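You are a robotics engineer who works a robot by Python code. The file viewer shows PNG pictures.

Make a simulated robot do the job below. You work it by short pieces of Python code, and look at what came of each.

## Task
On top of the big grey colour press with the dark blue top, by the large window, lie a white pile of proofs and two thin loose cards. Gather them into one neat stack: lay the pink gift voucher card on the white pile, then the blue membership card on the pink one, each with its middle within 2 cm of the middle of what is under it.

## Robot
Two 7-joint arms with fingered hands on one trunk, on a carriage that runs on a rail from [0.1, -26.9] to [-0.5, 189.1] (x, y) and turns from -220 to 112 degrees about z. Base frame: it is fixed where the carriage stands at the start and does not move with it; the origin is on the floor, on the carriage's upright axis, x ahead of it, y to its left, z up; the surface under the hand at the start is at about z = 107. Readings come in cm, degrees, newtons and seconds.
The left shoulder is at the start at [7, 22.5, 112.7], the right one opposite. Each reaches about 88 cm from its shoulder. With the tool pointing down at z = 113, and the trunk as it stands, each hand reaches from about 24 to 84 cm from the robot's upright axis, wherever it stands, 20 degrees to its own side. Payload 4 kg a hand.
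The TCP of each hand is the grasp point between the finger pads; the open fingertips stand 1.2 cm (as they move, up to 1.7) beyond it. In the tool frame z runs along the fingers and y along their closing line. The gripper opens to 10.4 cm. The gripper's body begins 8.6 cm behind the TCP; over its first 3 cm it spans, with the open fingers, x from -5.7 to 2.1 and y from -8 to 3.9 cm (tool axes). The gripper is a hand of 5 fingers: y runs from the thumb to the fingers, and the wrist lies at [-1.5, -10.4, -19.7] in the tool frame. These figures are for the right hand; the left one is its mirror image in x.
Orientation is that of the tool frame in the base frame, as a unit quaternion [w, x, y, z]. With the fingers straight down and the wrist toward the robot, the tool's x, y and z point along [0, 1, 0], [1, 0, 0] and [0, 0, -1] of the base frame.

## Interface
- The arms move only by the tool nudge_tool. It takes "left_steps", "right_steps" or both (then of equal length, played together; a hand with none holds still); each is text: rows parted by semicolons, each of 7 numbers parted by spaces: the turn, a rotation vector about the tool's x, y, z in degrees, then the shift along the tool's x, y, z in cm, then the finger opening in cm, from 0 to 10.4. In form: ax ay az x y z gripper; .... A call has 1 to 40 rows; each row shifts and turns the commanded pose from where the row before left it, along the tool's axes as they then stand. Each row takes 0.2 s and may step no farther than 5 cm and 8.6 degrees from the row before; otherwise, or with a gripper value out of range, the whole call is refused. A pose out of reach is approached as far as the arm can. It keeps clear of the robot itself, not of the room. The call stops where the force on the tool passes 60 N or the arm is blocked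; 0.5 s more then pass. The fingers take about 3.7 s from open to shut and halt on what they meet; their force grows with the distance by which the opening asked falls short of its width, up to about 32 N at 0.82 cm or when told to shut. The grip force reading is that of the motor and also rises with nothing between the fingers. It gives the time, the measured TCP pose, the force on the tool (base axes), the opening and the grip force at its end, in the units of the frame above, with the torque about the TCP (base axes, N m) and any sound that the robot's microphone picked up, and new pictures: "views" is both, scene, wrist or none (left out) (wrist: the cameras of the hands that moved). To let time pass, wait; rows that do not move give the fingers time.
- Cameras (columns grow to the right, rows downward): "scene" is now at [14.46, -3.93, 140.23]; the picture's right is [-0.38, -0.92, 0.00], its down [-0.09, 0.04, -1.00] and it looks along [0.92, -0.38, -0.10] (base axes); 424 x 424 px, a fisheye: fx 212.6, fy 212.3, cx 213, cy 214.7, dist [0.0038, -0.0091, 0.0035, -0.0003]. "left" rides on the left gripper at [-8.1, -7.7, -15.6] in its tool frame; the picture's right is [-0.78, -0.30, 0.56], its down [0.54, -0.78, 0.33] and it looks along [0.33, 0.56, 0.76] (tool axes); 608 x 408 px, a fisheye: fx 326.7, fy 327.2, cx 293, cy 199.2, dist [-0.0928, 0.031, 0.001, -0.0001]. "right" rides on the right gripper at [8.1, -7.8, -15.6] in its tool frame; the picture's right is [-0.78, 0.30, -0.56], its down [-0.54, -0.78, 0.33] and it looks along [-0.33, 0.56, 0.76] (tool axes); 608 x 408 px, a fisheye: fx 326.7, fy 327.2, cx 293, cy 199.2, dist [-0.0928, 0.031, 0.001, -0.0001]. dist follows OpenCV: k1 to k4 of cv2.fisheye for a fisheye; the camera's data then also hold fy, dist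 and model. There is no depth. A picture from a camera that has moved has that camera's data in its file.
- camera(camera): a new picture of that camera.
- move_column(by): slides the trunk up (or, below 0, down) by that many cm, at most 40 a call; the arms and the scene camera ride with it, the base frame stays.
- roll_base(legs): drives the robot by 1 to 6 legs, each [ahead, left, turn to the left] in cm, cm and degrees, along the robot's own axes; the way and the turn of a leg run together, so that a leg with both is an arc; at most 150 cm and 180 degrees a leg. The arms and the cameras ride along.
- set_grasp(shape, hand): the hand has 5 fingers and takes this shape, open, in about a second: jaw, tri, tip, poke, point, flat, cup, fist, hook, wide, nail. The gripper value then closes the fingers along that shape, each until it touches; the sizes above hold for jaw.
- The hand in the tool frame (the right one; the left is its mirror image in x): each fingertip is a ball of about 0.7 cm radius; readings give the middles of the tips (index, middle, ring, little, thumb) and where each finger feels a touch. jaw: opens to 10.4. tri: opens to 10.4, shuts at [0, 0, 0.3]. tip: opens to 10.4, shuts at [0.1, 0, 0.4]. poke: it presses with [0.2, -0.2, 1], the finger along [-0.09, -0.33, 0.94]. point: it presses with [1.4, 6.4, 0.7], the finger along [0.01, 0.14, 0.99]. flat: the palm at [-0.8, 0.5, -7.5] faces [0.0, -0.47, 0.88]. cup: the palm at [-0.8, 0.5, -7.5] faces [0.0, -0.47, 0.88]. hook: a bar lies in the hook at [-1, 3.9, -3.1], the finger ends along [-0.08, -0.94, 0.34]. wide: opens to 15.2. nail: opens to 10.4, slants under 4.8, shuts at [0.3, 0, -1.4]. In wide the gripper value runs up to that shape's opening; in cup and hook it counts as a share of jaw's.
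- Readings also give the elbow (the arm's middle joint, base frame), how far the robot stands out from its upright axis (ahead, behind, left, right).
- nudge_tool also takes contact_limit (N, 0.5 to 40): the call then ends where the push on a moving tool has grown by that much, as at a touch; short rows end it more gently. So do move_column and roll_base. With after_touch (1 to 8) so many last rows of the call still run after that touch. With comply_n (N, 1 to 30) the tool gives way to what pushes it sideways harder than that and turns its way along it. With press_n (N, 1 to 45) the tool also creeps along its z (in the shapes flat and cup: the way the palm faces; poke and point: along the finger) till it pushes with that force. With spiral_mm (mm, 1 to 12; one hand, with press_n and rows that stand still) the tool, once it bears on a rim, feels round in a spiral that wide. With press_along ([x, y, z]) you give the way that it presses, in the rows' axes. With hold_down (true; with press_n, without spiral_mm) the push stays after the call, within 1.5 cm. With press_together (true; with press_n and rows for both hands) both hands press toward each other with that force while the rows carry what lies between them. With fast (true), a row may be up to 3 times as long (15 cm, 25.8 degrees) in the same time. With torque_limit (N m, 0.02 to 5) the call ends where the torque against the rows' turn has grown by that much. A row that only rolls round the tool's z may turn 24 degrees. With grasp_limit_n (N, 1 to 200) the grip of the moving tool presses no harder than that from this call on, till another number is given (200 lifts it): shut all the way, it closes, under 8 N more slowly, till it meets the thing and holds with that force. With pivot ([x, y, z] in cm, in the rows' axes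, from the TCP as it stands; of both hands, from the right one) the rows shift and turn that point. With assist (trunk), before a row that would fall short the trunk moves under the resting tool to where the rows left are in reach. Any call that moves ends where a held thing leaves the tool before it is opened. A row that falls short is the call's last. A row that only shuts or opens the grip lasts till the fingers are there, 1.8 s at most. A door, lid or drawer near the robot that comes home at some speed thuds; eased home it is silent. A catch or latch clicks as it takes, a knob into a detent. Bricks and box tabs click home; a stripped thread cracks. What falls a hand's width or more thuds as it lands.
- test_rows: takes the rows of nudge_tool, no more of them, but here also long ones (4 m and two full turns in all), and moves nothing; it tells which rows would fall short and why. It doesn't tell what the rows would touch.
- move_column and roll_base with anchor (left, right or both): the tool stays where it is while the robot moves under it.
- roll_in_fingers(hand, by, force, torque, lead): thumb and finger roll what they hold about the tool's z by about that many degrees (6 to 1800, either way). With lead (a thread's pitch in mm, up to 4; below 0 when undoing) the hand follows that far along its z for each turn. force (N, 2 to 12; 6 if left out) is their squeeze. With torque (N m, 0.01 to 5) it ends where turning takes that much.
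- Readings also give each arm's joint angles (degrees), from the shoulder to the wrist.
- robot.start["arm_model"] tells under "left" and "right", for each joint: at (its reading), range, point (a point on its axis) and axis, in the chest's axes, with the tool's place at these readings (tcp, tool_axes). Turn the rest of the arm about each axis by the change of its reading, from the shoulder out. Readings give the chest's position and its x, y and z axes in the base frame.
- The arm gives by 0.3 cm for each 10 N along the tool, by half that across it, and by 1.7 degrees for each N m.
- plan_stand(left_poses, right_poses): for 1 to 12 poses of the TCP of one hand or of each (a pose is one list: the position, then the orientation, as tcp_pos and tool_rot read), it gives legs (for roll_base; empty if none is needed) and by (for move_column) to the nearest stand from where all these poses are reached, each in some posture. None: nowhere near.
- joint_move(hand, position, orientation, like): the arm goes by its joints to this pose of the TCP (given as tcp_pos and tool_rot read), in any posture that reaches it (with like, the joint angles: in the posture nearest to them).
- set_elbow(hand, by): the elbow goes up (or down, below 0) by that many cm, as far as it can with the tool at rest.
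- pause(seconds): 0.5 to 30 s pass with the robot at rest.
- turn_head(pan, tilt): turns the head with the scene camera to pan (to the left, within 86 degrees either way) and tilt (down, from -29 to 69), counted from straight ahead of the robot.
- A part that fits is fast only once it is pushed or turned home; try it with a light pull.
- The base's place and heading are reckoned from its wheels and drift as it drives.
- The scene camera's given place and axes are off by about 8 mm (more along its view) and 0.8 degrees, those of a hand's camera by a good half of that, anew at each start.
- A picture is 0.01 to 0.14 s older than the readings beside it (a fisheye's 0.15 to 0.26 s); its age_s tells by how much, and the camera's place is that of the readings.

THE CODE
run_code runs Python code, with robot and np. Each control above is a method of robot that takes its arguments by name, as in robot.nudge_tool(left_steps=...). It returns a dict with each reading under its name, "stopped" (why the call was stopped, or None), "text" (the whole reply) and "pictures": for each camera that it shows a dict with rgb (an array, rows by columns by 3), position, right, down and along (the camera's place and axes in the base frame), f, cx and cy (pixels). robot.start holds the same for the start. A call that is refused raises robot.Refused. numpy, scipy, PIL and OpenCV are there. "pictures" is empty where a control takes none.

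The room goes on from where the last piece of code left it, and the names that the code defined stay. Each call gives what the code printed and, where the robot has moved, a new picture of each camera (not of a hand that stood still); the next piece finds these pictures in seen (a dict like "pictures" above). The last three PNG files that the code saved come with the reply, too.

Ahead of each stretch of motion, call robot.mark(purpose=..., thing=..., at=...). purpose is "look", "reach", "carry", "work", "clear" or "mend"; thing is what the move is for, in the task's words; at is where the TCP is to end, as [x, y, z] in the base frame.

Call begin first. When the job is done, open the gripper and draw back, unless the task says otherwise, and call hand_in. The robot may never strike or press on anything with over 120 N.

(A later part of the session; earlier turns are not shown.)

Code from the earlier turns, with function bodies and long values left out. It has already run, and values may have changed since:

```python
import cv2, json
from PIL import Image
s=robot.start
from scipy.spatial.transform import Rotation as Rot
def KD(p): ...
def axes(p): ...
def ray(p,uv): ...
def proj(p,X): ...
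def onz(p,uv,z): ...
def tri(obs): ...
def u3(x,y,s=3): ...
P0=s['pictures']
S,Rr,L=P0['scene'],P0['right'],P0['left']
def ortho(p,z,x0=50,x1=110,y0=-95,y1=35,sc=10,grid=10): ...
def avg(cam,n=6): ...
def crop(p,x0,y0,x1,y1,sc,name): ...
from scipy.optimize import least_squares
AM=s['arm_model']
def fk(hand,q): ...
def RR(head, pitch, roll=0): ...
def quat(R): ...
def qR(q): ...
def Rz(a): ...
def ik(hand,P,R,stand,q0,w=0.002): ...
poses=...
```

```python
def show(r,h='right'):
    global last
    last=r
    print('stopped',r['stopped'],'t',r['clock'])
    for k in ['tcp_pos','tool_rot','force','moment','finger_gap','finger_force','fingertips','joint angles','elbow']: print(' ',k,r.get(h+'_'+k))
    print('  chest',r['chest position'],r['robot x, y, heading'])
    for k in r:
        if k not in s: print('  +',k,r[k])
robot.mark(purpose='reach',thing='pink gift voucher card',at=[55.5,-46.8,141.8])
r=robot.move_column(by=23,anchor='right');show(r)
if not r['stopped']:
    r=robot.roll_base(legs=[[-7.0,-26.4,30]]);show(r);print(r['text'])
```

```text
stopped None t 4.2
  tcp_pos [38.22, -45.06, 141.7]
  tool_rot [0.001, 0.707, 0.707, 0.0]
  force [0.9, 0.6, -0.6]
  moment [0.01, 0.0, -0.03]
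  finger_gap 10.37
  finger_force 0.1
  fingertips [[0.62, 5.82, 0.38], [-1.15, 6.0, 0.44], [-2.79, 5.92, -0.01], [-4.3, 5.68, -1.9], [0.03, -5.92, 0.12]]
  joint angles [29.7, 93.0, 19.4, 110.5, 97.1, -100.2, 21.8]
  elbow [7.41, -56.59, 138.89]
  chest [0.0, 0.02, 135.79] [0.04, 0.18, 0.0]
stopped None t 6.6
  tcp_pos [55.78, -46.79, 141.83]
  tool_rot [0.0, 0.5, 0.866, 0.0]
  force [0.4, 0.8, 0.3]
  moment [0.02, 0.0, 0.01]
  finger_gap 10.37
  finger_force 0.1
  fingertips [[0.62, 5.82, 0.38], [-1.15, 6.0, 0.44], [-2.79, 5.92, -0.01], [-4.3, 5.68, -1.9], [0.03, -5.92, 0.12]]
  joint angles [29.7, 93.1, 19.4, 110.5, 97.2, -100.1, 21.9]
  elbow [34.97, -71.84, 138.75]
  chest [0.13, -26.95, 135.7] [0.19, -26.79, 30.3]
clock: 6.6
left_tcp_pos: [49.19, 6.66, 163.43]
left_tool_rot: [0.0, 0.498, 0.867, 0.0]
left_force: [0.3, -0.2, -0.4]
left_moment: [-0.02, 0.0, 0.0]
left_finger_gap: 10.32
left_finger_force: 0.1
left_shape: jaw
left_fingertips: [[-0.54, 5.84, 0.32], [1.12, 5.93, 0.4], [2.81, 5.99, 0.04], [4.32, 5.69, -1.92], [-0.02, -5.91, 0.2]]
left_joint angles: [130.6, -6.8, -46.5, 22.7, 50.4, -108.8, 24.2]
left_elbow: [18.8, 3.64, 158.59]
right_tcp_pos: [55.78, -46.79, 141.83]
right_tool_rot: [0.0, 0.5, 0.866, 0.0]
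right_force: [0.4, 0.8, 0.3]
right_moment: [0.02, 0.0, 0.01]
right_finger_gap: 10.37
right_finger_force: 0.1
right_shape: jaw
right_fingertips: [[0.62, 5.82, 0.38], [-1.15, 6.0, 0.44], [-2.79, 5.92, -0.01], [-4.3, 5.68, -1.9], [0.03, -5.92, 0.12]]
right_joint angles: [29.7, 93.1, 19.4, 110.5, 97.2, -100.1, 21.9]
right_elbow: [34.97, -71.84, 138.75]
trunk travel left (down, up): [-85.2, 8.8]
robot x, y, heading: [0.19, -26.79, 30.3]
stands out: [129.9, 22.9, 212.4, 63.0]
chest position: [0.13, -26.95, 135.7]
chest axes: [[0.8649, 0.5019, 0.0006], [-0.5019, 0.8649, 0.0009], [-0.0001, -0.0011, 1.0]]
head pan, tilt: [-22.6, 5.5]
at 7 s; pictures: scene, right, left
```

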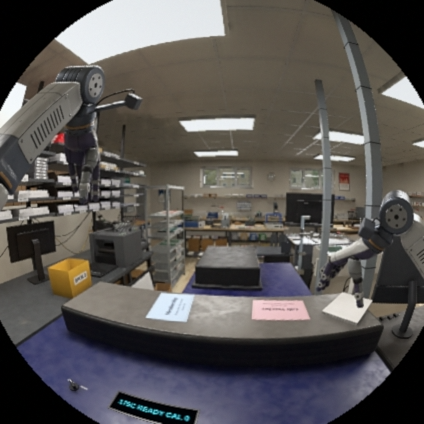

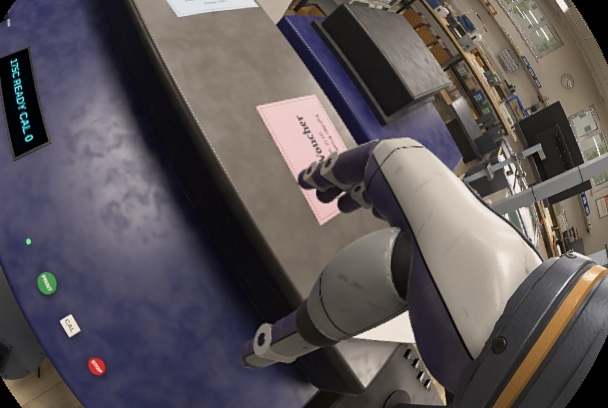

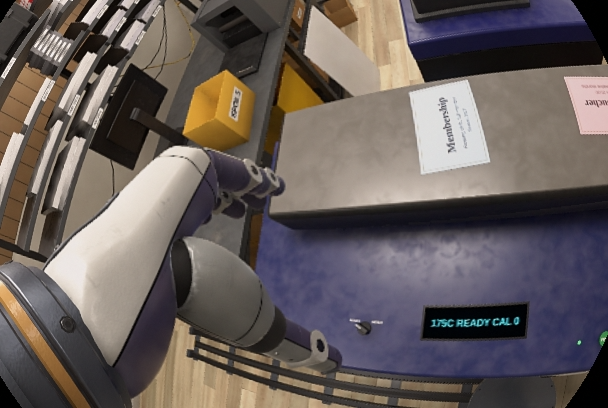

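```python
P1={k:avg(k,4) for k in ['scene','right','left']}
for k in P1: Image.fromarray(ortho(P1[k],121.0)).save(f'o_{k}.png'); print(k,P1[k]['position'])
print('knob',tri([(P1['scene'],(75,385)),(P1['left'],(363,327))]))
```

```text
scene [ 14.53 -23.15 163.19]
right [ 44.92 -43.63 157.33]
left [ 46.77  -4.25 178.91]
knob (array([ 42.99,  23.25, 108.08]), [array([-1.2, -0.3]), array([ 1.5, -0.7])])
at 7 s; pictures: o_scene.png, o_right.png, o_left.png
```

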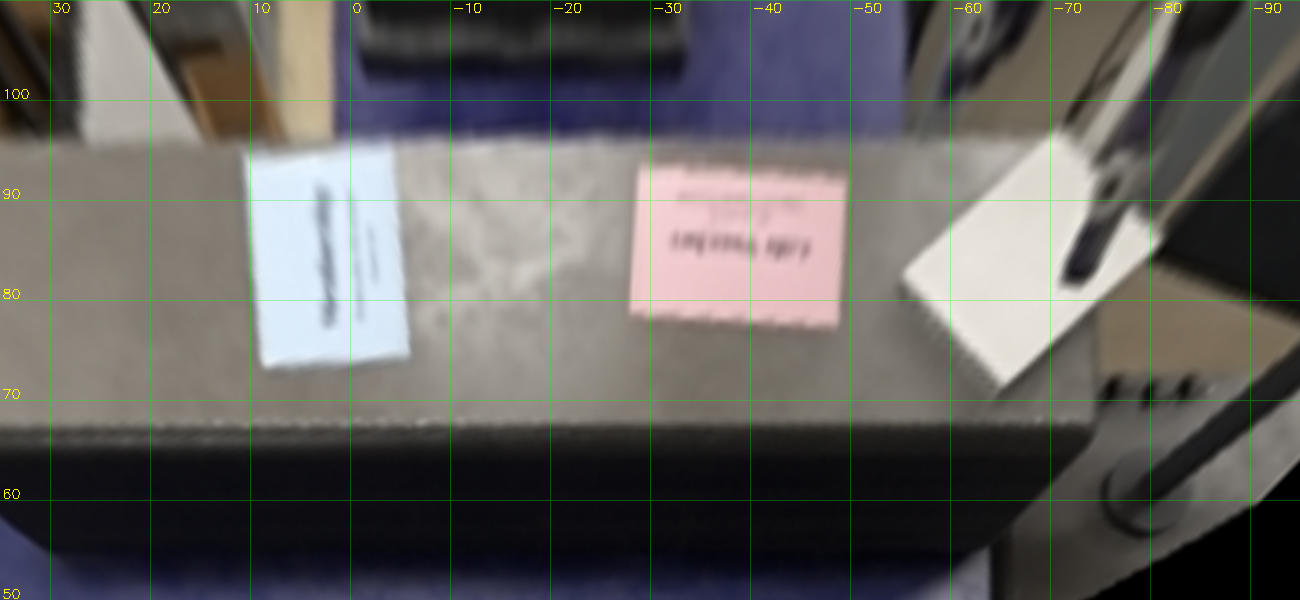

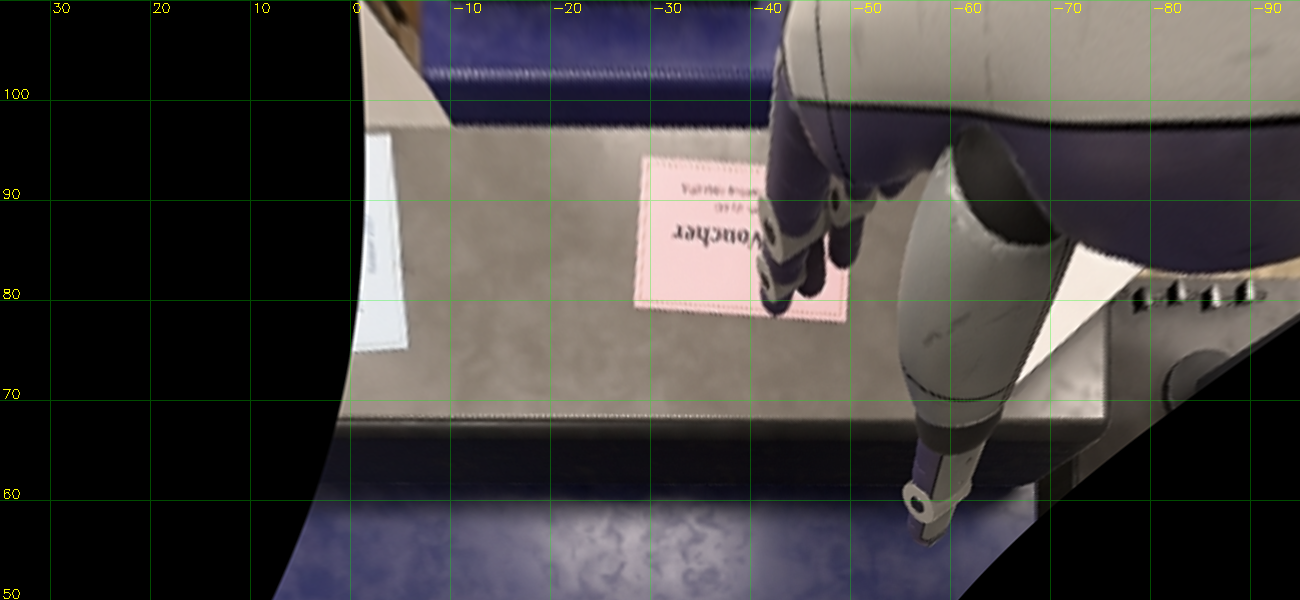

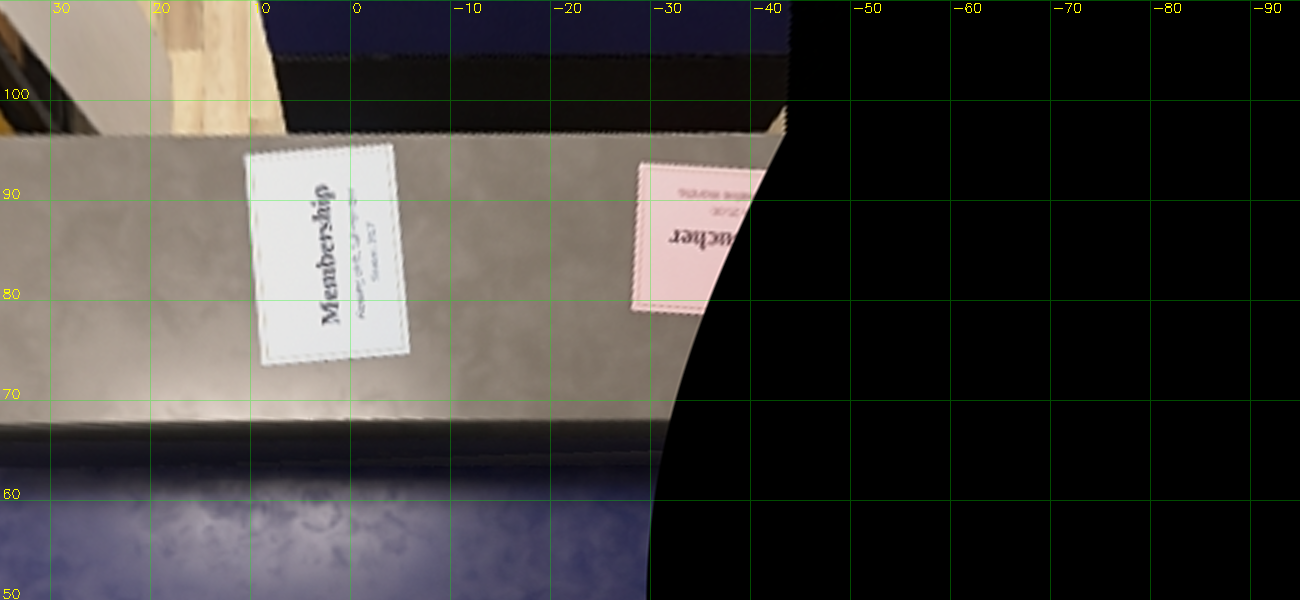

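```python
from scipy.spatial.transform import Slerp
def pose(r=None,h='right'):
    r=r or last
    return np.array(r[h+'_tcp_pos'],float),qR(r[h+'_tool_rot'])
def torows(P,R,seq):
    rows=[]
    for Pn,Rn,g in seq:
        rows.append(list(np.degrees(Rot.from_matrix(R.T@Rn).as_rotvec()))+list(R.T@(np.array(Pn)-P))+[g]);P,R=np.array(Pn,float),Rn
    return rows
def txt(rows): return '; '.join(' '.join(f'{v:.3f}' for v in r) for r in rows)
def test(seq,h='right'):
    P,R=pose(None,h);o=robot.test_rows(**{h+'_steps':txt(torows(P,R,seq))});print(o['text']);return o
seqP=[([76,-39,124],RR(0,80),10),([76,-39,121],RR(0,80),10),([61,-39,121],RR(0,80),10),([57,-39,125],RR(0,60),10),([58,-39,121],RR(-12,22),5),([65,-39,121],RR(-12,22),5),
([66,-42,132],RR(-5,15),0),([76,-68,130],RR(30,15),0),([79.8,-71.6,124],RR(36,30),0),([82,-70,126],RR(36,55),6),([72,-76,128],RR(30,55),6),([66,-50,136],RR(10,70),10),([71,0,124],RR(10,80),10),
([60,0,121],RR(10,80),10),([57,2,125],RR(5,60),10),([58,2,121],RR(4,22),5),([65,2,121],RR(4,22),5),([65,0,132],RR(0,15),0),([76,-59,132],RR(-46,15),0),([78,-61,124],RR(-46,30),0),([80,-63,126],RR(-46,55),6)]
o=test(seqP);print(o.keys())
```

```text
right hand would fall short: row 4, 5, 6, 7, 8, 9, 10, 12, 13, 14, 15, 16, 17, 18, 19 (row 4: joint 4 at its end (1 is at the shoulder); short by 2.3 cm and 8.0 degrees; another posture of the arm reaches the last pose; with assist the robot looks for a place from which the rows are in reach)
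right fingertips at the last pose, as now bent (base frame): [[83.8, -65.9, 129.0], [82.7, -67.2, 129.0], [81.3, -68.2, 129.4], [79.4, -68.4, 130.8], [76.7, -59.4, 122.4]]
dict_keys(['stopped', 'text', 'right hand would fall short', 'right fingertips at the last pose, as now bent (base frame)', 'pictures'])
at 7 s; pictures: scene
```

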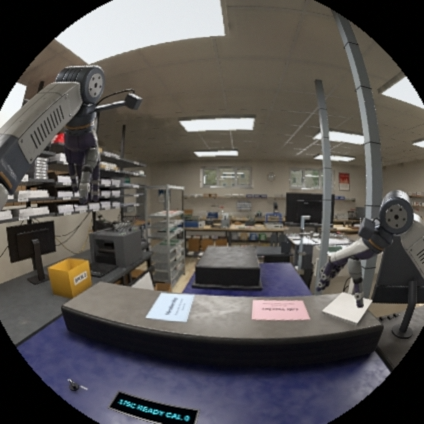

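```python
def test(seq,h='right'):
    P,R=pose(None,h);o=robot.test_rows(**{h+'_steps':txt(torows(P,R,seq))});print(o['text'].split('\n')[0]);return o
for hd in (-4,-12,-20):
  seqP=[([76,-39,124],RR(0,80),10),([76,-39,121],RR(0,80),10),([61,-39,121],RR(0,80),10),([62,-39,123],RR(hd,50),6),([62,-39,121],RR(hd,22),5),([65,-39,121],RR(hd,22),5),
  ([68,-42,132],RR(hd,20),0),([76,-68,130],RR(hd+44,20),0),([79.8,-71.6,124],RR(hd+48,30),0),([82,-70,126],RR(hd+48,55),6),([72,-76,128],RR(30,55),6),([66,-50,136],RR(10,70),10),([71,0,124],RR(20,80),10),
  ([60,0,121],RR(20,80),10),([61,2,123],RR(15,50),10),([61,2,121],RR(10,22),5),([65,2,121],RR(10,22),5),([68,0,132],RR(10,20),0),([74,-30,132],RR(-5,20),0),([76,-59,132],RR(-40,20),0),([78,-61,124],RR(-40,30),0),([80,-63,126],RR(-40,55),6)]
  o=test(seqP)
```

```text
right hand would fall short: row 9, 12, 13, 14, 15, 16, 17, 18, 19 (row 9: the arm is stretched; short by 0.5 cm and 1.0 degrees; another posture of the arm reaches the last pose; with assist the robot looks for a place from which the rows are in reach)
right hand would fall short: row 5, 6, 12, 13, 14, 15, 16, 17, 18, 19 (row 5: joint 1, 6 at its end (1 is at the shoulder); short by 0.7 cm and 9.0 degrees; another posture of the arm reaches the last pose; with assist the robot looks for a place from which the rows are in reach)
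right hand would fall short: row 5, 6, 7, 8, 9, 10, 11, 12, 13, 14, 15, 16, 17, 18, 19 (row 5: joint 2, 6 at its end (1 is at the shoulder); short by 0.9 cm and 12.0 degrees; another posture of the arm reaches the last pose; with assist the robot looks for a place from which the rows are in reach)
at 7 s; pictures: scene
```

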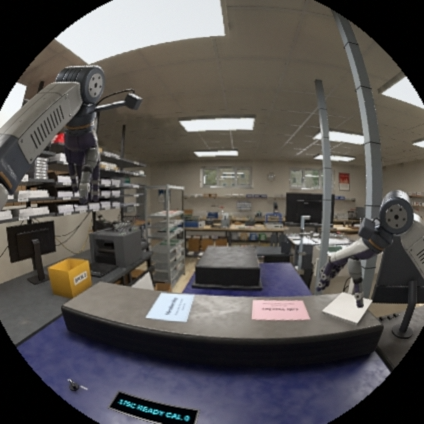

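```python
m=AM['right'];pts0=np.array(m['point']);Wt=np.array(m['tool_axes'])@(pts0[5]-np.array(m['tcp']));print(Wt)
stand=(-26.95,30.13,135.7)
def ik_el(P,R,ez,q0,stand=stand):
    y0,hd,z=stand;C=Rz(hd);Pc=C.T@(np.array(P)-[0.13,y0,z]);Rc=C.T@R
    def f(q):
        p,r,pts=fk('right',q);return np.r_[p-Pc,20*Rot.from_matrix(r@Rc.T).as_rotvec(),0.02*(pts[3][2]+z-ez)]
    o=least_squares(f,q0)
    p,r,pts=fk('right',o.x);pts=pts@C.T+[0.13,y0,z]
    return o.x,np.linalg.norm(o.fun[:6]),pts
hd=-8
seqP=[([55.8,-46.8,141.8],RR(30,90),10),([76,-39,121],RR(0,80),10),([61,-39,121],RR(0,80),10),([62,-39,123],RR(hd,50),6),([62,-39,121],RR(hd,22),5),([65,-39,121],RR(hd,22),5),
  ([68,-42,132],RR(hd,20),0),([72,-55,132],RR(hd+22,20),0),([76,-68,130],RR(hd+44,20),0),([79.8,-71.6,124],RR(hd+48,30),0),([82,-70,126],RR(hd+48,55),6),([72,-76,128],RR(30,55),6),([66,-50,136],RR(10,70),10),([71,0,124],RR(20,80),10),
  ([60,0,121],RR(20,80),10),([61,2,123],RR(15,50),10),([61,2,121],RR(10,22),5),([65,2,121],RR(10,22),5),([68,0,132],RR(10,20),0),([74,-30,132],RR(-5,20),0),([76,-59,132],RR(-40,20),0),([78,-61,124],RR(-40,30),0),([80,-63,126],RR(-40,55),6)]
for ez in (126,118):
    q=np.array([0,70,40,110,80,-90,20.])
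    for P,R,g in seqP:
        q,e,pts=ik_el(P,R,ez,q);print(P,q.round(0),round(e,2),pts[3].round(0),pts[5].round(0))
    print()
```

```text
[ -1.5  -10.44 -19.73]
[55.8, -46.8, 141.8] [  69.   47.   16.  110.   57. -147.    9.] 0.0 [ 49. -54. 130.] [ 48. -53. 162.]
[76, -39, 121] [ 45.  64. -26. 101.  39. -83.  48.] 0.0 [ 43. -63. 126.] [ 62. -41. 139.]
[61, -39, 121] [ 16.  72.  -0. 133.  42. -96.  63.] 0.0 [ 38. -68. 126.] [ 47. -41. 139.]
[62, -39, 123] [ 12.  73. -16. 143.  -1. -96.  81.] 0.0 [ 37. -69. 126.] [ 41. -38. 131.]
[62, -39, 121] [  19.   74.  -53.  136.  -49. -100.   99.] 0.0 [ 38. -69. 126.] [ 40. -37. 119.]
[65, -39, 121] [ 21.  74. -52. 131. -46. -95. 100.] 0.0 [ 38. -68. 126.] [ 43. -37. 119.]
[68, -42, 132] [ -4.  74.  -3. 134. -33. -80.  86.] 0.0 [ 35. -70. 126.] [ 46. -40. 129.]
[72, -55, 132] [-56.  60.  59. 115. -54. -18. 126.] 0.0 [ 22. -75. 126.] [ 51. -62. 129.]
[76, -68, 130] [-39.  68.  53.  65.  -1.  49.  79.] 0.0 [ 28. -74. 126.] [ 59. -82. 127.]
[79.8, -71.6, 124] [ 14.  71.  23.  29. -34.  72.  88.] 0.0 [ 37. -69. 126.] [ 64. -87. 125.]
[82, -70, 126] [  55.   65.   32.   29. -110.   85.  108.] 0.01 [ 43. -64. 130.] [ 68. -84. 136.]
[72, -76, 128] [  58.   53.   75.   63. -152.  109.  110.] 0.0 [ 46. -59. 126.] [ 56. -87. 138.]
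[66, -50, 136] [  70.   12.   46.  118. -197.  123.  133.] 0.0 [ 49. -34. 126.] [ 50. -54. 151.]
[71, 0, 124] [  67.  -35.   34.   73. -228.   75.  173.] 0.0 [ 32. -13. 126.] [ 59.  -6. 142.]
[60, 0, 121] [  56.  -57.   37.   95. -240.   69.  165.] 0.0 [ 18. -10. 126.] [ 48.  -6. 139.]
[61, 2, 123] [  39.  -68.   33.  101. -238.   25.  163.] 0.0 [ 10. -11. 126.] [ 41.  -5. 131.]
[61, 2, 121] [  36.  -70.   52.   93. -250.  -27.  177.] 0.0 [  9. -11. 126.] [ 39.  -3. 119.]
[65, 2, 121] [  49.  -66.   63.   88. -255.  -27.  180.] 0.0 [ 13. -11. 126.] [ 43.  -3. 119.]
[68, 0, 132] [  51.  -62.   49.   94. -275.  -12.  202.] 0.0 [ 15. -10. 126.] [ 46.  -5. 129.]
[74, -30, 132] [  66.  -46.   74.  118. -323.  -34.  256.] 0.0 [ 26. -11. 126.] [ 52. -30. 129.]
[76, -59, 132] [  72.  -18.   84.  110. -313.  -22.  243.] 0.0 [ 40. -19. 126.] [ 58. -46. 129.]
[78, -61, 124] [  73.  -14.   91.  103. -320.  -21.  248.] 0.0 [ 42. -21. 126.] [ 60. -48. 125.]
[80, -63, 126] [  72.   -3.   71.   96. -408.  -41.  335.] 0.0 [ 46. -27. 126.] [ 64. -51. 136.]

[55.8, -46.8, 141.8] [  69.   47.   16.  110.   57. -147.    9.] 0.01 [ 49. -54. 130.] [ 48. -53. 162.]
[76, -39, 121] [ 37.  46.  -2. 101.  24. -94.  31.] 0.0 [ 43. -56. 118.] [ 62. -41. 139.]
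[61, -39, 121] [  18.   55.    6.  133.   33. -106.   49.] 0.0 [ 38. -63. 118.] [ 47. -41. 139.]
[62, -39, 123] [  5.  58.  -4. 143.  -7. -95.  65.] 0.0 [ 35. -66. 118.] [ 41. -38. 131.]
[62, -39, 121] [ -8.  60. -20. 136. -55. -85.  88.] 0.0 [ 32. -68. 118.] [ 40. -37. 119.]
[65, -39, 121] [ -4.  60. -19. 131. -52. -82.  89.] 0.0 [ 33. -68. 118.] [ 43. -37. 119.]
[68, -42, 132] [ -4.  59.   4. 134. -35. -71.  73.] 0.0 [ 33. -68. 118.] [ 46. -40. 129.]
[72, -55, 132] [-33.  51.  51. 115.   2.  -9.  59.] 0.0 [ 22. -72. 118.] [ 51. -62. 129.]
[76, -68, 130] [ -6.  56.  56.  65. -46.  57. 102.] 0.0 [ 31. -68. 118.] [ 59. -82. 127.]
[79.8, -71.6, 124] [ 32.  61.  55.  30. -84.  83.  95.] 0.01 [ 41. -65. 124.] [ 64. -87. 125.]
[82, -70, 126] [  55.   65.   32.   29. -110.   85.  108.] 0.02 [ 43. -64. 130.] [ 68. -84. 136.]
[72, -76, 128] [  19.   60.   68.   63. -111.   92.  126.] 0.0 [ 38. -66. 122.] [ 56. -87. 138.]
[66, -50, 136] [  46.   40.   32.  118. -152.  119.  177.] 0.0 [ 46. -53. 119.] [ 50. -54. 151.]
[71, 0, 124] [  60.  -10.   -6.   73. -196.   89.  196.] 0.0 [ 40. -22. 121.] [ 59.  -6. 142.]
[60, 0, 121] [  45.  -38.    8.   95. -225.   86.  178.] 0.0 [ 25. -15. 118.] [ 48.  -6. 139.]
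[61, 2, 123] [  27.  -53.    8.  101. -239.   40.  180.] 0.0 [ 14. -14. 118.] [ 41.  -5. 131.]
[61, 2, 121] [  16.  -57.   17.   93. -205.  -14.  145.] 0.0 [ 10. -15. 118.] [ 39.  -3. 119.]
[65, 2, 121] [  26.  -54.   26.   88. -210.  -14.  151.] 0.0 [ 13. -14. 118.] [ 43.  -3. 119.]
[68, 0, 132] [  35.  -49.   19.   94. -268.    6.  211.] 0.0 [ 18. -14. 118.] [ 46.  -5. 129.]
[74, -30, 132] [ 47. -39.  51. 118.  21. -26. -76.] 0.0 [ 25. -15. 118.] [ 52. -30. 129.]
[76, -59, 132] [ 57. -14.  67. 110.   9. -13. -67.] 0.0 [ 39. -23. 118.] [ 58. -46. 129.]
[78, -61, 124] [ 57. -12.  74. 103.   1. -14. -59.] 0.0 [ 40. -24. 118.] [ 60. -48. 125.]
[80, -63, 126] [ 56.   6.  53.  96. -43. -55.  -7.] 0.0 [ 45. -33. 118.] [ 64. -51. 136.]
at 7 s; pictures: none, as the robot has not moved
```

```python
for hd in (-4,-7):
  seqP=[([76,-39,124],RR(0,80),10),([76,-39,121],RR(0,80),10),([61,-39,121],RR(0,80),10),([62,-39,123],RR(hd,50),6),([62,-39,121],RR(hd,22),5),([65,-39,121],RR(hd,22),5),
  ([69,-42,134],RR(hd,25),0),([75,-68,134],RR(hd+44,28),0),([79,-71,124],RR(hd+48,30),0),([80,-70,126],RR(hd+48,50),6),([73,-73,130],RR(35,40),6),([68,-45,133],RR(10,37),10),([71,0,124],RR(20,80),10),
  ([60,0,121],RR(20,80),10),([61,2,123],RR(15,50),10),([61,2,121],RR(10,22),5),([65,2,121],RR(10,22),5),([68,0,132],RR(10,20),0),([74,-30,132],RR(-5,20),0),([76,-59,132],RR(-40,20),0),([78,-61,124],RR(-40,30),0),([80,-63,126],RR(-40,55),6)]
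  o=test(seqP)
```

```text
every row is in reach
right hand would fall short: row 13, 14, 15, 16, 17, 18, 19, 20, 21, 22 (row 13: joint 5, 7 at its end (1 is at the shoulder); short by 40.4 cm and 38.0 degrees; another posture of the arm reaches the last pose; with assist the robot looks for a place from which the rows are in reach)
at 7 s; pictures: scene
```

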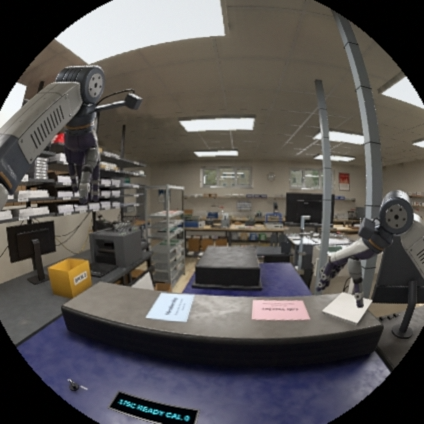

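```python
robot.mark(purpose='reach',thing='pink gift voucher card',at=[76,-38.5,123])
r=robot.set_grasp(shape='flat',hand='right');show(r)
FT=np.array(r['right_fingertips'])
for pit in (70,75,80,85,90): print(pit,(FT@RR(0,pit).T).round(2).tolist())
```

```text
stopped None t 7.5
  tcp_pos [55.61, -46.4, 141.71]
  tool_rot [0.0, 0.5, 0.866, 0.0]
  force [0.7, 0.0, -0.4]
  moment [0.04, 0.01, -0.04]
  finger_gap 0.0
  finger_force 0.0
  fingertips [[1.19, 9.74, -2.53], [-1.1, 10.29, -1.6], [-3.25, 9.59, -2.14], [-5.3, 7.11, -3.01], [4.67, 5.18, -4.44]]
  joint angles [29.6, 93.2, 19.4, 110.5, 97.2, -100.1, 21.9]
  elbow [34.97, -71.84, 138.75]
  chest [0.1, -26.82, 135.7] [0.19, -26.8, 30.3]
70 [[8.29, 1.19, 5.71], [9.12, -1.1, 5.02], [8.28, -3.25, 5.29], [5.65, -5.3, 5.26], [3.35, 4.67, 5.94]]
75 [[8.75, 1.19, 4.96], [9.53, -1.1, 4.21], [8.71, -3.25, 4.55], [6.09, -5.3, 4.75], [3.85, 4.67, 5.63]]
80 [[9.15, 1.19, 4.18], [9.86, -1.1, 3.36], [9.07, -3.25, 3.77], [6.48, -5.3, 4.2], [4.33, 4.67, 5.27]]
85 [[9.48, 1.19, 3.37], [10.11, -1.1, 2.49], [9.37, -3.25, 2.97], [6.82, -5.3, 3.62], [4.77, 4.67, 4.87]]
90 [[9.74, 1.19, 2.53], [10.29, -1.1, 1.6], [9.59, -3.25, 2.14], [7.11, -5.3, 3.01], [5.18, 4.67, 4.44]]
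at 7 s; pictures: scene, right
```

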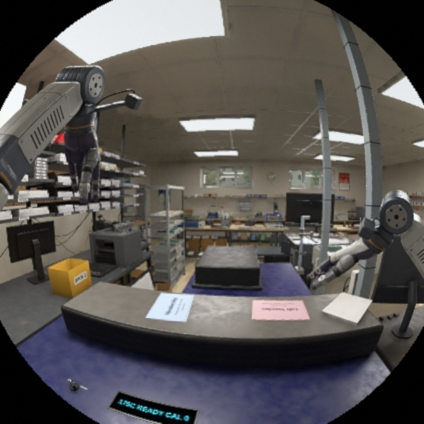

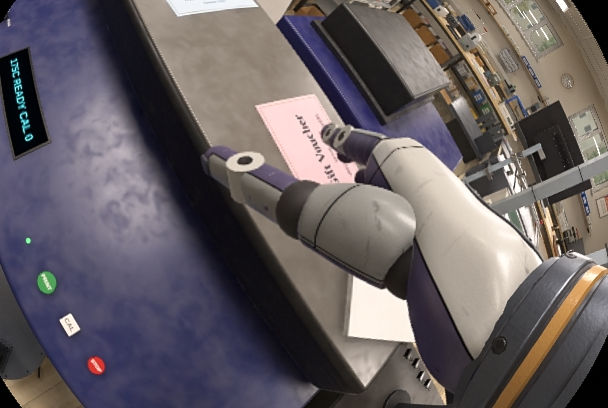

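```python
P2={k:avg(k,4) for k in ['scene','right']}
from scipy.ndimage import map_coordinates
def corners(c):
    x,y,z,a,l,w=c;u=np.array([np.cos(np.radians(a)),np.sin(np.radians(a)),0]);v=np.array([-u[1],u[0],0]);o=np.array([x,y,z])
    return np.array([o-u*l/2+v*w/2,o-u*l/2-v*w/2,o+u*l/2-v*w/2,o+u*l/2+v*w/2])
def edgepts(p,C,rng=4,n=30,minc=25,edges=range(4),lo=.06,hi=.94,chan=None):
    g=p['rgb'].astype(float)@(np.array([.3,.59,.11]) if chan is None else np.array(chan));H,W=g.shape;out=[];cen=proj(p,C.mean(0))
    for e in edges:
        A,B=C[e],C[(e+1)%4]
        for t in np.linspace(lo,hi,n):
            X=A+(B-A)*t;u=proj(p,X);d=proj(p,X+(B-A)*.01)-u;d/=np.linalg.norm(d);nn=np.array([d[1],-d[0]])
            if nn@(u-cen)<0: nn=-nn
            if not(rng+2<u[0]<W-rng-2 and rng+2<u[1]<H-rng-2): continue
            ss=np.arange(-rng-1,rng+1.01,.1);q=u+ss[:,None]*nn
            v=np.mean([map_coordinates(g,[(q+k*d)[:,1],(q+k*d)[:,0]],order=1) for k in(-1,0,1)],0)
            gr=v[:-16]-v[16:];i=np.argmax(gr)
            if gr[i]<minc or i<3 or i>len(gr)-4: continue
            j=np.arange(max(i-6,0),min(i+7,len(gr)));w=np.clip(gr[j]-.6*gr[i],0,None)
            out.append((e,u+nn*(ss[j+8]@w/w.sum())))
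    return out
def corr(p,d):
    q=dict(p);A=axes(p);A2=A@Rot.from_rotvec(np.radians(d[3:6])).as_matrix()
    q['position']=p['position']+A@d[:3];q['right'],q['down'],q['along']=A2.T;return q
def camrays(p,pts): return np.array([axes(p).T@ray(p,u) for e,u in pts]),np.array([e for e,u in pts])
def eres(p,C,cr):
    d,e=cr;D=d@axes(p).T;N=np.cross(C-p['position'],np.roll(C,-1,0)-p['position']);N/=np.linalg.norm(N,axis=1)[:,None]
    return (D*N[e]).sum(1)*p['f']
rect={'pink':[86,-39,121,86,21,14.8],'blue':[84.7,2.3,121,4.5,21,14.8],'pile':[83.3,-67.2,122.3,-46,21,14.8]}
cal={k:np.zeros(6) for k in P0};drift=np.zeros(4)
views=[(P0['scene'],'scene',0,['pink','blue','pile']),(P0['right'],'right',0,['pink','pile']),(P0['left'],'left',0,['pink','blue']),
(P2['scene'],'scene',1,['pink','blue','pile']),(P1['right'],'right',1,['pink','blue']),(P2['right'],'right',1,['pile']),(P1['left'],'left',1,['pink','blue'])]
def camv(v,cal,drift):
    q=corr(v[0],cal[v[1]])
    if v[2]==0:
        R=Rz(drift[3]);q['position']=R@q['position']+drift[:3]
        for k in('right','down','along'): q[k]=R@q[k]
    return q
def unpack(x):
    return {k:x[6*i:6*i+6] for i,k in enumerate(['scene','right','left'])},x[18:22],{'pink':[x[22],x[23],x[24],x[25],21,14.8],'blue':[x[26],x[27],x[24],x[28],21,14.8],'pile':list(x[29:35])}
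x=np.r_[np.zeros(22),86,-39,121,86,84.7,2.3,4.5,rect['pile']]
for it,rg in enumerate((6,3,2)):
    obs=[]
    for v in views:
        for k in v[3]:
            pts=edgepts(camv(v,cal,drift),corners(rect[k]),rng=rg if v[1]!='scene' else min(rg,3))
            if pts: obs.append((v,k,camrays(v[0],pts)))
    def f(x):
        c,d,rc=unpack(x)
        return np.concatenate([eres(camv(v,c,d),corners(rc[k]),cr)/.7 for v,k,cr in obs]+[x[:6]/[.5,.5,.8,.5,.5,.5],x[6:18]/.3,x[18:22]/[.15,.2,.05,.2]])
    o=least_squares(f,x,loss='soft_l1');x=o.x;cal,drift,rect=unpack(x)
print(cal,drift);print({k:np.round(v,2) for k,v in rect.items()})
for v,k,cr in obs: e=eres(camv(v,cal,drift),corners(rect[k]),cr);print(v[1],v[2],k,len(e),np.median(abs(e)).round(2),[np.median(e[cr[1]==i]).round(2) for i in range(4) if (cr[1]==i).any()])
def orth2(p,z,rects,x0,x1,y0,y1,sc=20,grid=5):
    im=ortho(p,z,x0,x1,y0,y1,sc,grid)
    for c in rects:
        C=corners(c);pt=np.stack([(y1-C[:,1])*sc,(x1-C[:,0])*sc],1).round().astype(np.int32);cv2.polylines(im,[pt],True,(255,0,0),1)
    return im
Image.fromarray(np.hstack([orth2(camv(views[i],cal,drift),rect['pile'][2],[rect['pile']],62,100,-85,-50,15) for i in(1,3,5)])).save('a.png')
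```

```text
{'scene': array([ 0.47, -0.54,  0.01, -0.38,  0.06, -0.23]), 'right': array([-0.21, -0.36,  0.01, -0.58,  0.02, -0.52]), 'left': array([ 0.36, -0.14,  0.03, -0.14,  0.17,  0.1 ])} [-0.03 -0.24 -0.01 -0.04]
{'pink': array([ 85.6 , -39.43, 120.96,  86.75,  21.  ,  14.8 ]), 'blue': array([ 84.39,   1.74, 120.96,   4.6 ,  21.  ,  14.8 ]), 'pile': array([ 83.21, -68.02, 121.87, -47.49,  21.45,  15.05])}
scene 0 pink 111 0.29 [np.float64(-0.12), np.float64(1.36), np.float64(0.33), np.float64(0.11)]
scene 0 blue 90 0.35 [np.float64(0.04), np.float64(1.78), np.float64(0.35), np.float64(-0.46)]
scene 0 pile 120 0.11 [np.float64(0.1), np.float64(0.18), np.float64(0.01), np.float64(-0.09)]
right 0 pink 106 0.09 [np.float64(-0.07), np.float64(-0.08), np.float64(0.09), np.float64(-0.04)]
right 0 pile 67 0.16 [np.float64(-0.12), np.float64(-1.72), np.float64(-0.17), np.float64(-0.01)]
left 0 pink 52 0.06 [np.float64(0.1), np.float64(-0.0)]
left 0 blue 114 0.08 [np.float64(0.05), np.float64(0.03), np.float64(-0.01), np.float64(0.03)]
scene 1 pink 120 0.09 [np.float64(0.02), np.float64(-0.07), np.float64(0.07), np.float64(-0.02)]
scene 1 blue 119 0.21 [np.float64(0.29), np.float64(-0.19), np.float64(-0.31), np.float64(0.15)]
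scene 1 pile 120 0.11 [np.float64(-0.17), np.float64(0.07), np.float64(0.04), np.float64(0.08)]
right 1 pink 88 0.13 [np.float64(0.44), np.float64(0.15), np.float64(-0.07), np.float64(0.05)]
right 1 blue 38 0.11 [np.float64(0.04), np.float64(-0.04)]
right 1 pile 46 0.14 [np.float64(0.14), np.float64(-0.1), np.float64(1.2)]
left 1 pink 55 0.17 [np.float64(-0.21), np.float64(-0.14), np.float64(-0.16)]
left 1 blue 119 0.11 [np.float64(-0.21), np.float64(0.01), np.float64(-0.03), np.float64(0.06)]
at 7 s; pictures: a.png
```

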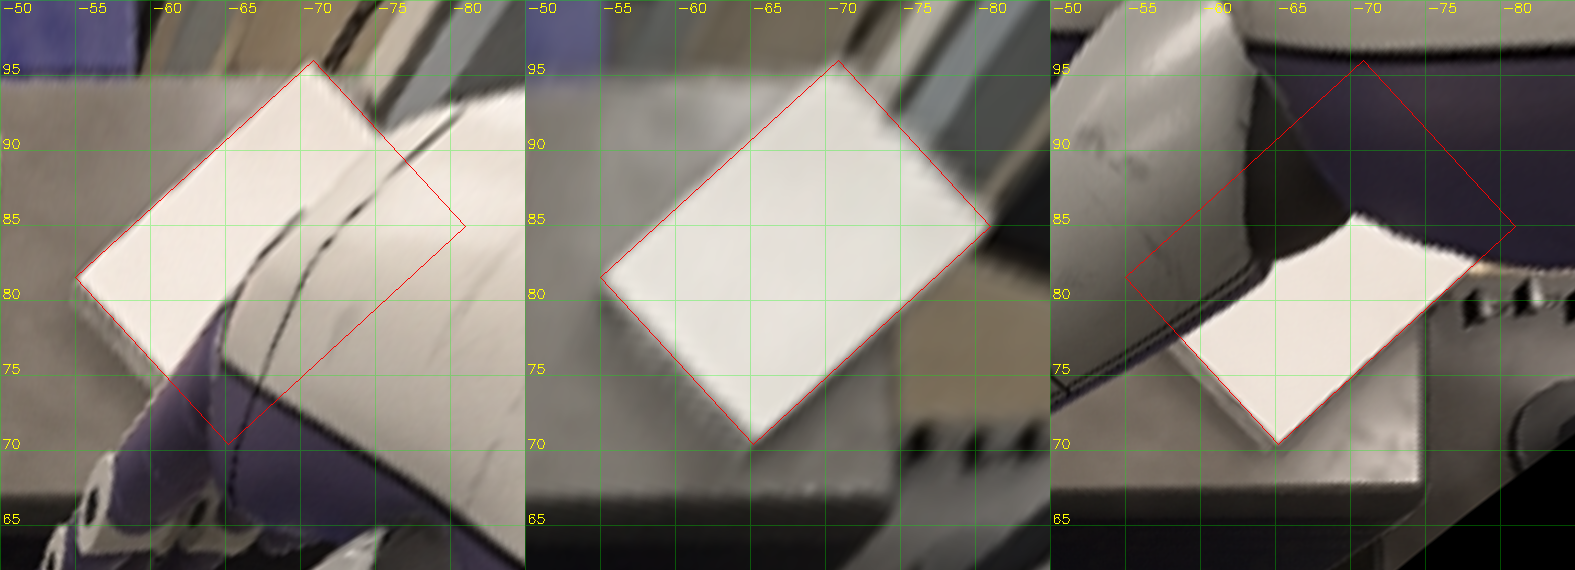

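```python
from scipy.interpolate import PchipInterpolator
def path(way,g0=None,step=3.5,turn=6.5,h='right',start=None,ease=True):
    P,R=start or pose(None,h);g0=way[0][2] if g0 is None else g0
    Ps=np.array([P]+[w[0] for w in way],float);Rs=Rot.from_matrix([R]+[w[1] for w in way]);gs=[g0]+[w[2] for w in way]
    dl=np.maximum(np.linalg.norm(np.diff(Ps,axis=0),axis=1)/step,np.degrees((Rs[:-1].inv()*Rs[1:]).magnitude())/turn)+1e-3
    T=np.r_[0,np.cumsum(dl)];n=int(np.ceil(T[-1]+(1.6 if ease else 0)))
    w=np.ones(n)
    if ease and n>=4: w[[0,-1]]=.4;w[[1,-2]]=.8
    t=np.clip(np.cumsum(w)/w.sum()*T[-1],0,T[-1])
    seq=list(zip(PchipInterpolator(T,Ps)(t),Slerp(T,Rs)(t).as_matrix(),np.interp(t,T,gs)))
    rows=torows(P,R,seq);a=np.array(rows)
    assert np.linalg.norm(a[:,:3],axis=1).max()<8.6 and np.linalg.norm(a[:,3:6],axis=1).max()<5 and n<=40
    return rows
def go(rows,h='right',check=True,**kw):
    if check:
        t=robot.test_rows(**{h+'_steps':txt(rows)})['text']
        if 'every row' not in t: print('NOT RUN',t);raise RuntimeError
    r=robot.nudge_tool(**{h+'_steps':txt(rows)},**kw);show(r,h);return r
Rs_=RR(0,80,8);print((FT@Rs_.T))
tip=np.array([87.5,-38.8,121.7]);Pt=tip-Rs_@FT[1];print(Pt)
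robot.mark(purpose='reach',thing='pink gift voucher card',at=Pt.round(1).tolist())
r=go(path([(Pt+[0,0,1.5],Rs_,10.4)]))
```

```text
[[ 9.15  0.6   4.31]
 [ 9.86 -1.56  3.18]
 [ 9.07 -3.74  3.28]
 [ 6.48 -5.83  3.42]
 [ 4.33  3.89  5.87]]
[ 77.64 -37.24 118.52]
stopped None t 10.2
  tcp_pos [77.79, -37.43, 120.18]
  tool_rot [0.011, 0.704, 0.702, 0.11]
  force [-0.4, 0.3, 0.1]
  moment [0.01, 0.02, 0.02]
  finger_gap 0.0
  finger_force 0.1
  fingertips [[1.09, 9.4, -2.16], [-1.0, 10.58, -1.86], [-3.32, 9.71, -2.43], [-5.51, 7.28, -3.32], [3.98, 5.72, -4.71]]
  joint angles [-36.9, 118.7, 20.8, 97.1, 64.2, -39.5, 80.1]
  elbow [42.16, -62.61, 148.23]
  chest [0.09, -26.86, 135.7] [0.19, -26.8, 30.3]
  + right joints allow a turn about the tool's z of [120.0, -20.0]
at 10 s; pictures: scene, right
```

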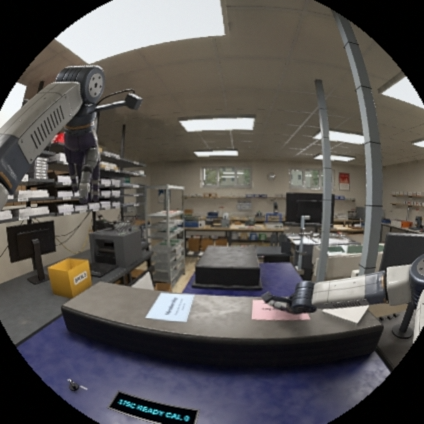

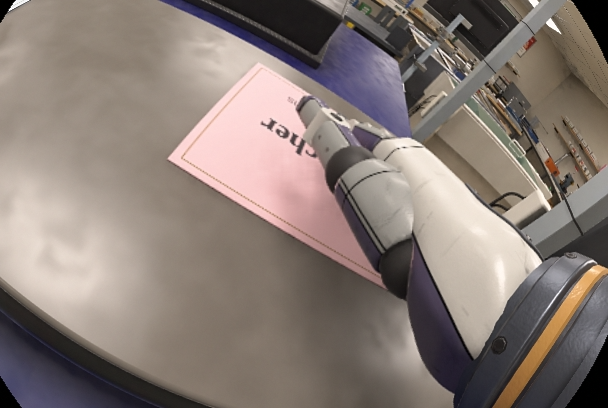

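```python
def tips(r=None,h='right'):
    r=r or last;P,R=pose(r,h);return P+np.array(r[h+'_fingertips'])@R.T
print(tips());P3=dict(seen)
P,R=pose()
rows=torows(P,R,[(P+[0,0,-d],R,10.4) for d in (.5,1,1.3,1.55,1.75,1.95,2.15,2.35,2.55)])
r=go(rows,contact_limit=2);print(tips());print(r['text'])
```

```text
[[ 86.67 -36.79 124.04]
 [ 87.91 -38.83 123.65]
 [ 86.97 -41.2  123.74]
 [ 84.45 -43.45 123.89]
 [ 82.59 -34.23 126.3 ]]
stopped stopped in row 9 (right hand): the force on the tool changed by as much as was asked; the commanded pose now lies on the row's line, as far along as the tool got t 12.7
  tcp_pos [77.7, -37.35, 117.92]
  tool_rot [0.015, 0.707, 0.698, 0.112]
  force [-0.3, 0.2, 3.2]
  moment [-0.06, -0.22, 0.01]
  finger_gap 0.0
  finger_force 0.3
  fingertips [[1.06, 9.2, -1.86], [-0.99, 10.57, -2.04], [-3.28, 9.84, -2.35], [-5.46, 7.31, -3.45], [3.98, 5.72, -4.71]]
  joint angles [-40.3, 118.5, 21.4, 97.4, 58.9, -38.6, 85.2]
  elbow [43.0, -62.25, 147.26]
  chest [0.06, -26.85, 135.7] [0.19, -26.81, 30.3]
  + right_touch [[0.96, 9.09, -1.27], [-1.16, 10.52, -1.38], [-3.39, 9.69, -1.9], None, None]
  + right joints allow a turn about the tool's z of [120.0, -20.0]
  + stopped in row 9 (right hand) the force on the tool changed by as much as was asked; the commanded pose now lies on the row's line, as far along as the tool got
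[[ 86.42 -36.78 121.51]
 [ 87.73 -38.87 121.65]
 [ 86.96 -41.16 121.51]
 [ 84.27 -43.41 121.83]
 [ 82.48 -34.19 124.07]]
clock: 12.7
left_tcp_pos: [49.29, 6.82, 163.31]
left_tool_rot: [0.0, 0.498, 0.867, 0.0]
left_force: [-0.4, -0.5, -0.8]
left_moment: [0.0, 0.01, 0.01]
left_finger_gap: 10.32
left_finger_force: 0.1
left_shape: jaw
left_fingertips: [[-0.54, 5.84, 0.32], [1.12, 5.93, 0.4], [2.81, 5.99, 0.04], [4.32, 5.69, -1.92], [-0.02, -5.91, 0.2]]
left_joint angles: [130.6, -6.8, -46.5, 22.7, 50.4, -108.8, 24.2]
left_elbow: [18.8, 3.64, 158.59]
right_tcp_pos: [77.7, -37.35, 117.92]
right_tool_rot: [0.015, 0.707, 0.698, 0.112]
right_force: [-0.3, 0.2, 3.2]
right_moment: [-0.06, -0.22, 0.01]
right_finger_gap: 0.0
right_finger_force: 0.3
right_shape: flat
right_fingertips: [[1.06, 9.2, -1.86], [-0.99, 10.57, -2.04], [-3.28, 9.84, -2.35], [-5.46, 7.31, -3.45], [3.98, 5.72, -4.71]]
right_touch: [[0.96, 9.09, -1.27], [-1.16, 10.52, -1.38], [-3.39, 9.69, -1.9], -, -]
right_joint angles: [-40.3, 118.5, 21.4, 97.4, 58.9, -38.6, 85.2]
right_elbow: [43.0, -62.25, 147.26]
right joints allow a turn about the tool's z of: [120.0, -20.0]
trunk travel left (down, up): [-85.2, 8.8]
robot x, y, heading: [0.19, -26.81, 30.3]
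stands out: [129.9, 22.9, 212.4, 59.5]
chest position: [0.06, -26.85, 135.7]
chest axes: [[0.8648, 0.5021, 0.0002], [-0.5021, 0.8648, -0.0002], [-0.0003, 0.0, 1.0]]
head pan, tilt: [-22.6, 5.5]
stopped in row 9 (right hand): the force on the tool changed by as much as was asked; the commanded pose now lies on the row's line, as far along as the tool got
at 13 s; pictures: scene, right
```

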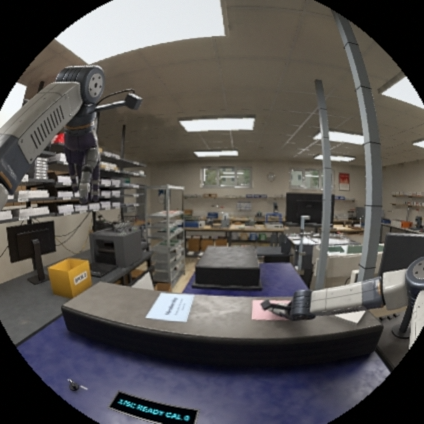

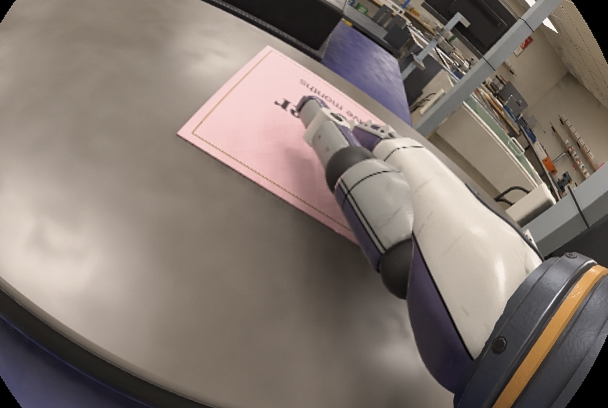

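```python
P4=dict(seen)
p=corr(P3['right'],cal['right']);print(p['position'])
Image.fromarray(orth2(p,120.9,[rect['pink']],62,100,-52,-15,25)).save('a.png')
im=(255*(p['rgb'][270:408,0:200]/255.)**.55).astype(np.uint8);Image.fromarray(im).resize((1200,828),Image.BICUBIC).save('b.png')
```

```text
[ 67.55 -31.07 135.16]
at 13 s; pictures: a.png, b.png
```

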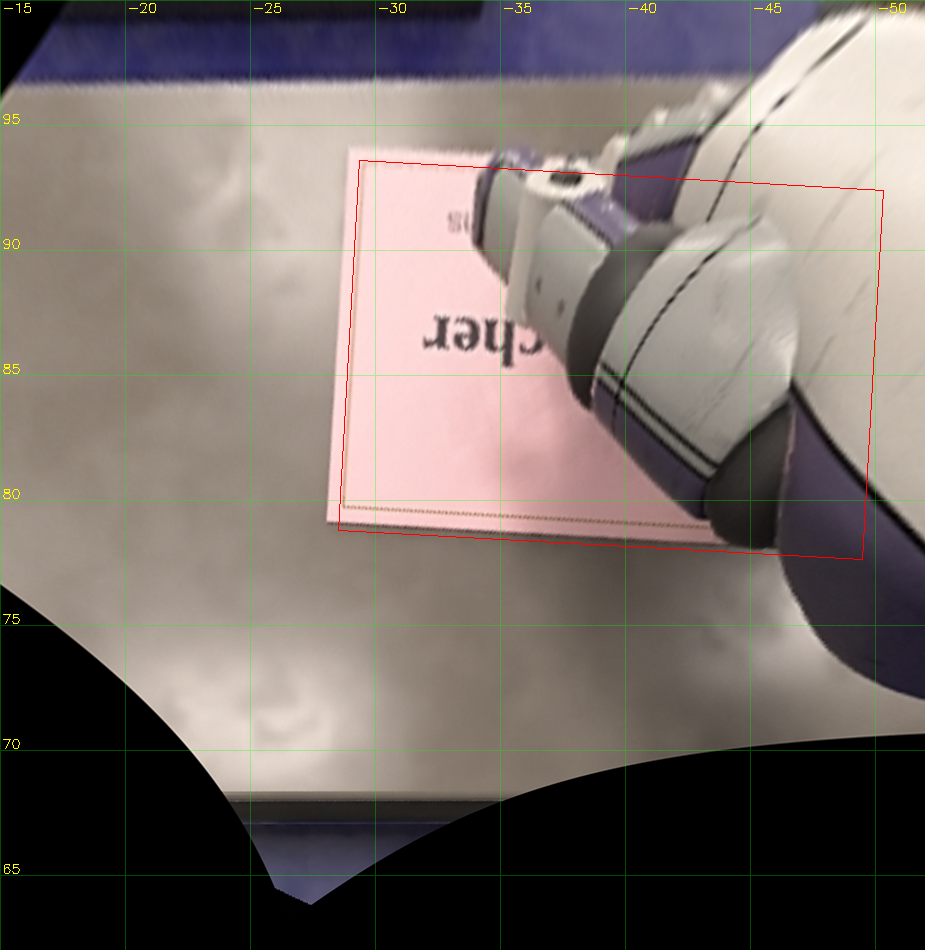

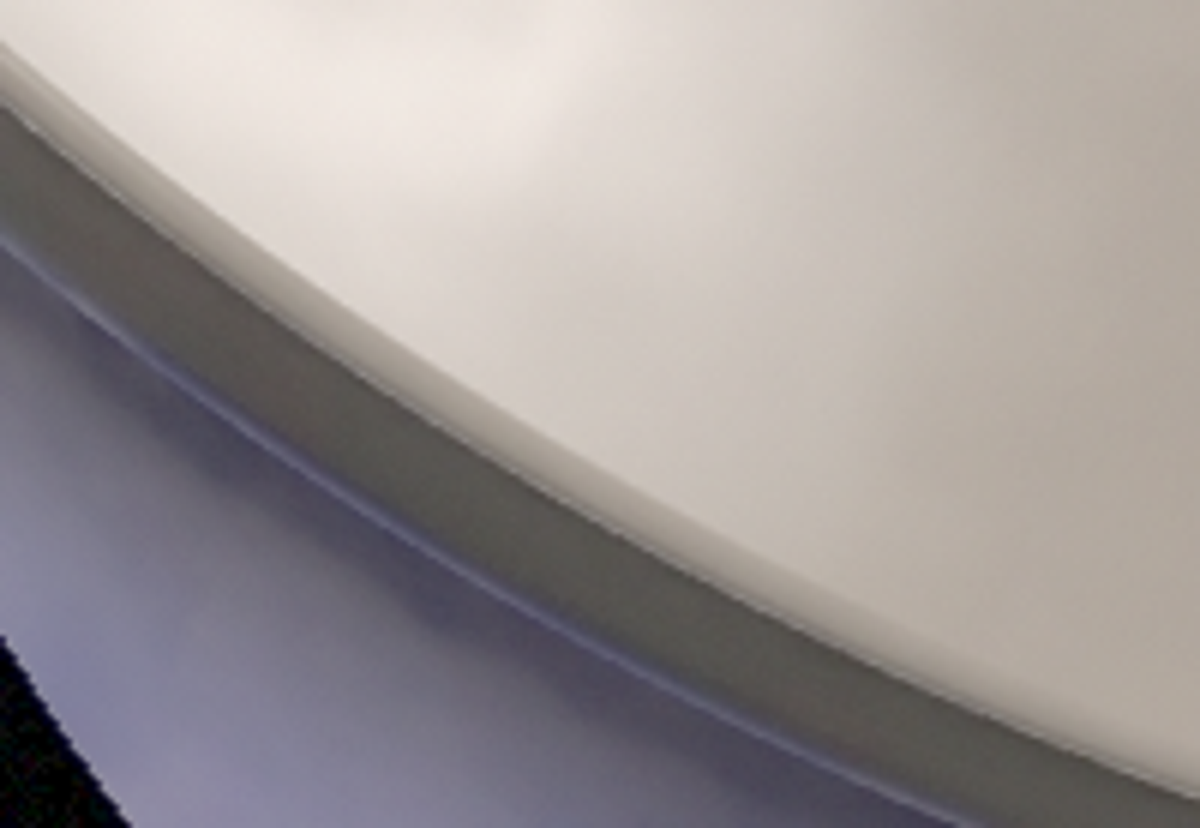

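```python
P,R=pose();T=P+[-15.2,0,0]
robot.mark(purpose='work',thing='pink gift voucher card',at=T.round(1).tolist())
r=go(path([(T,R,10.4)],step=1.2),press_n=3,press_along=(R.T@[0,0,-1]).round(3).tolist());print(tips())
```

```text
stopped None t 16.3
  tcp_pos [62.4, -37.45, 117.98]
  tool_rot [0.015, 0.707, 0.698, 0.112]
  force [0.4, -0.7, 2.5]
  moment [-0.08, -0.25, 0.01]
  finger_gap 0.0
  finger_force 0.1
  fingertips [[1.15, 9.28, -2.14], [-0.99, 10.57, -2.04], [-3.31, 9.7, -2.44], [-5.49, 7.45, -3.56], [3.98, 5.72, -4.71]]
  joint angles [-12.3, 92.8, 9.6, 130.5, 44.5, -68.2, 85.5]
  elbow [36.46, -71.1, 137.29]
  chest [0.06, -26.83, 135.7] [0.19, -26.8, 30.3]
  + right_touch [None, [-1.15, 10.46, -1.42], [-3.33, 9.7, -1.94], None, None]
  + right joints allow a turn about the tool's z of [120.0, 0.0]
[[ 71.15 -36.83 121.87]
 [ 72.43 -38.97 121.71]
 [ 71.5  -41.3  121.63]
 [ 69.09 -43.56 122.02]
 [ 67.18 -34.29 124.13]]
at 16 s; pictures: scene, right
```

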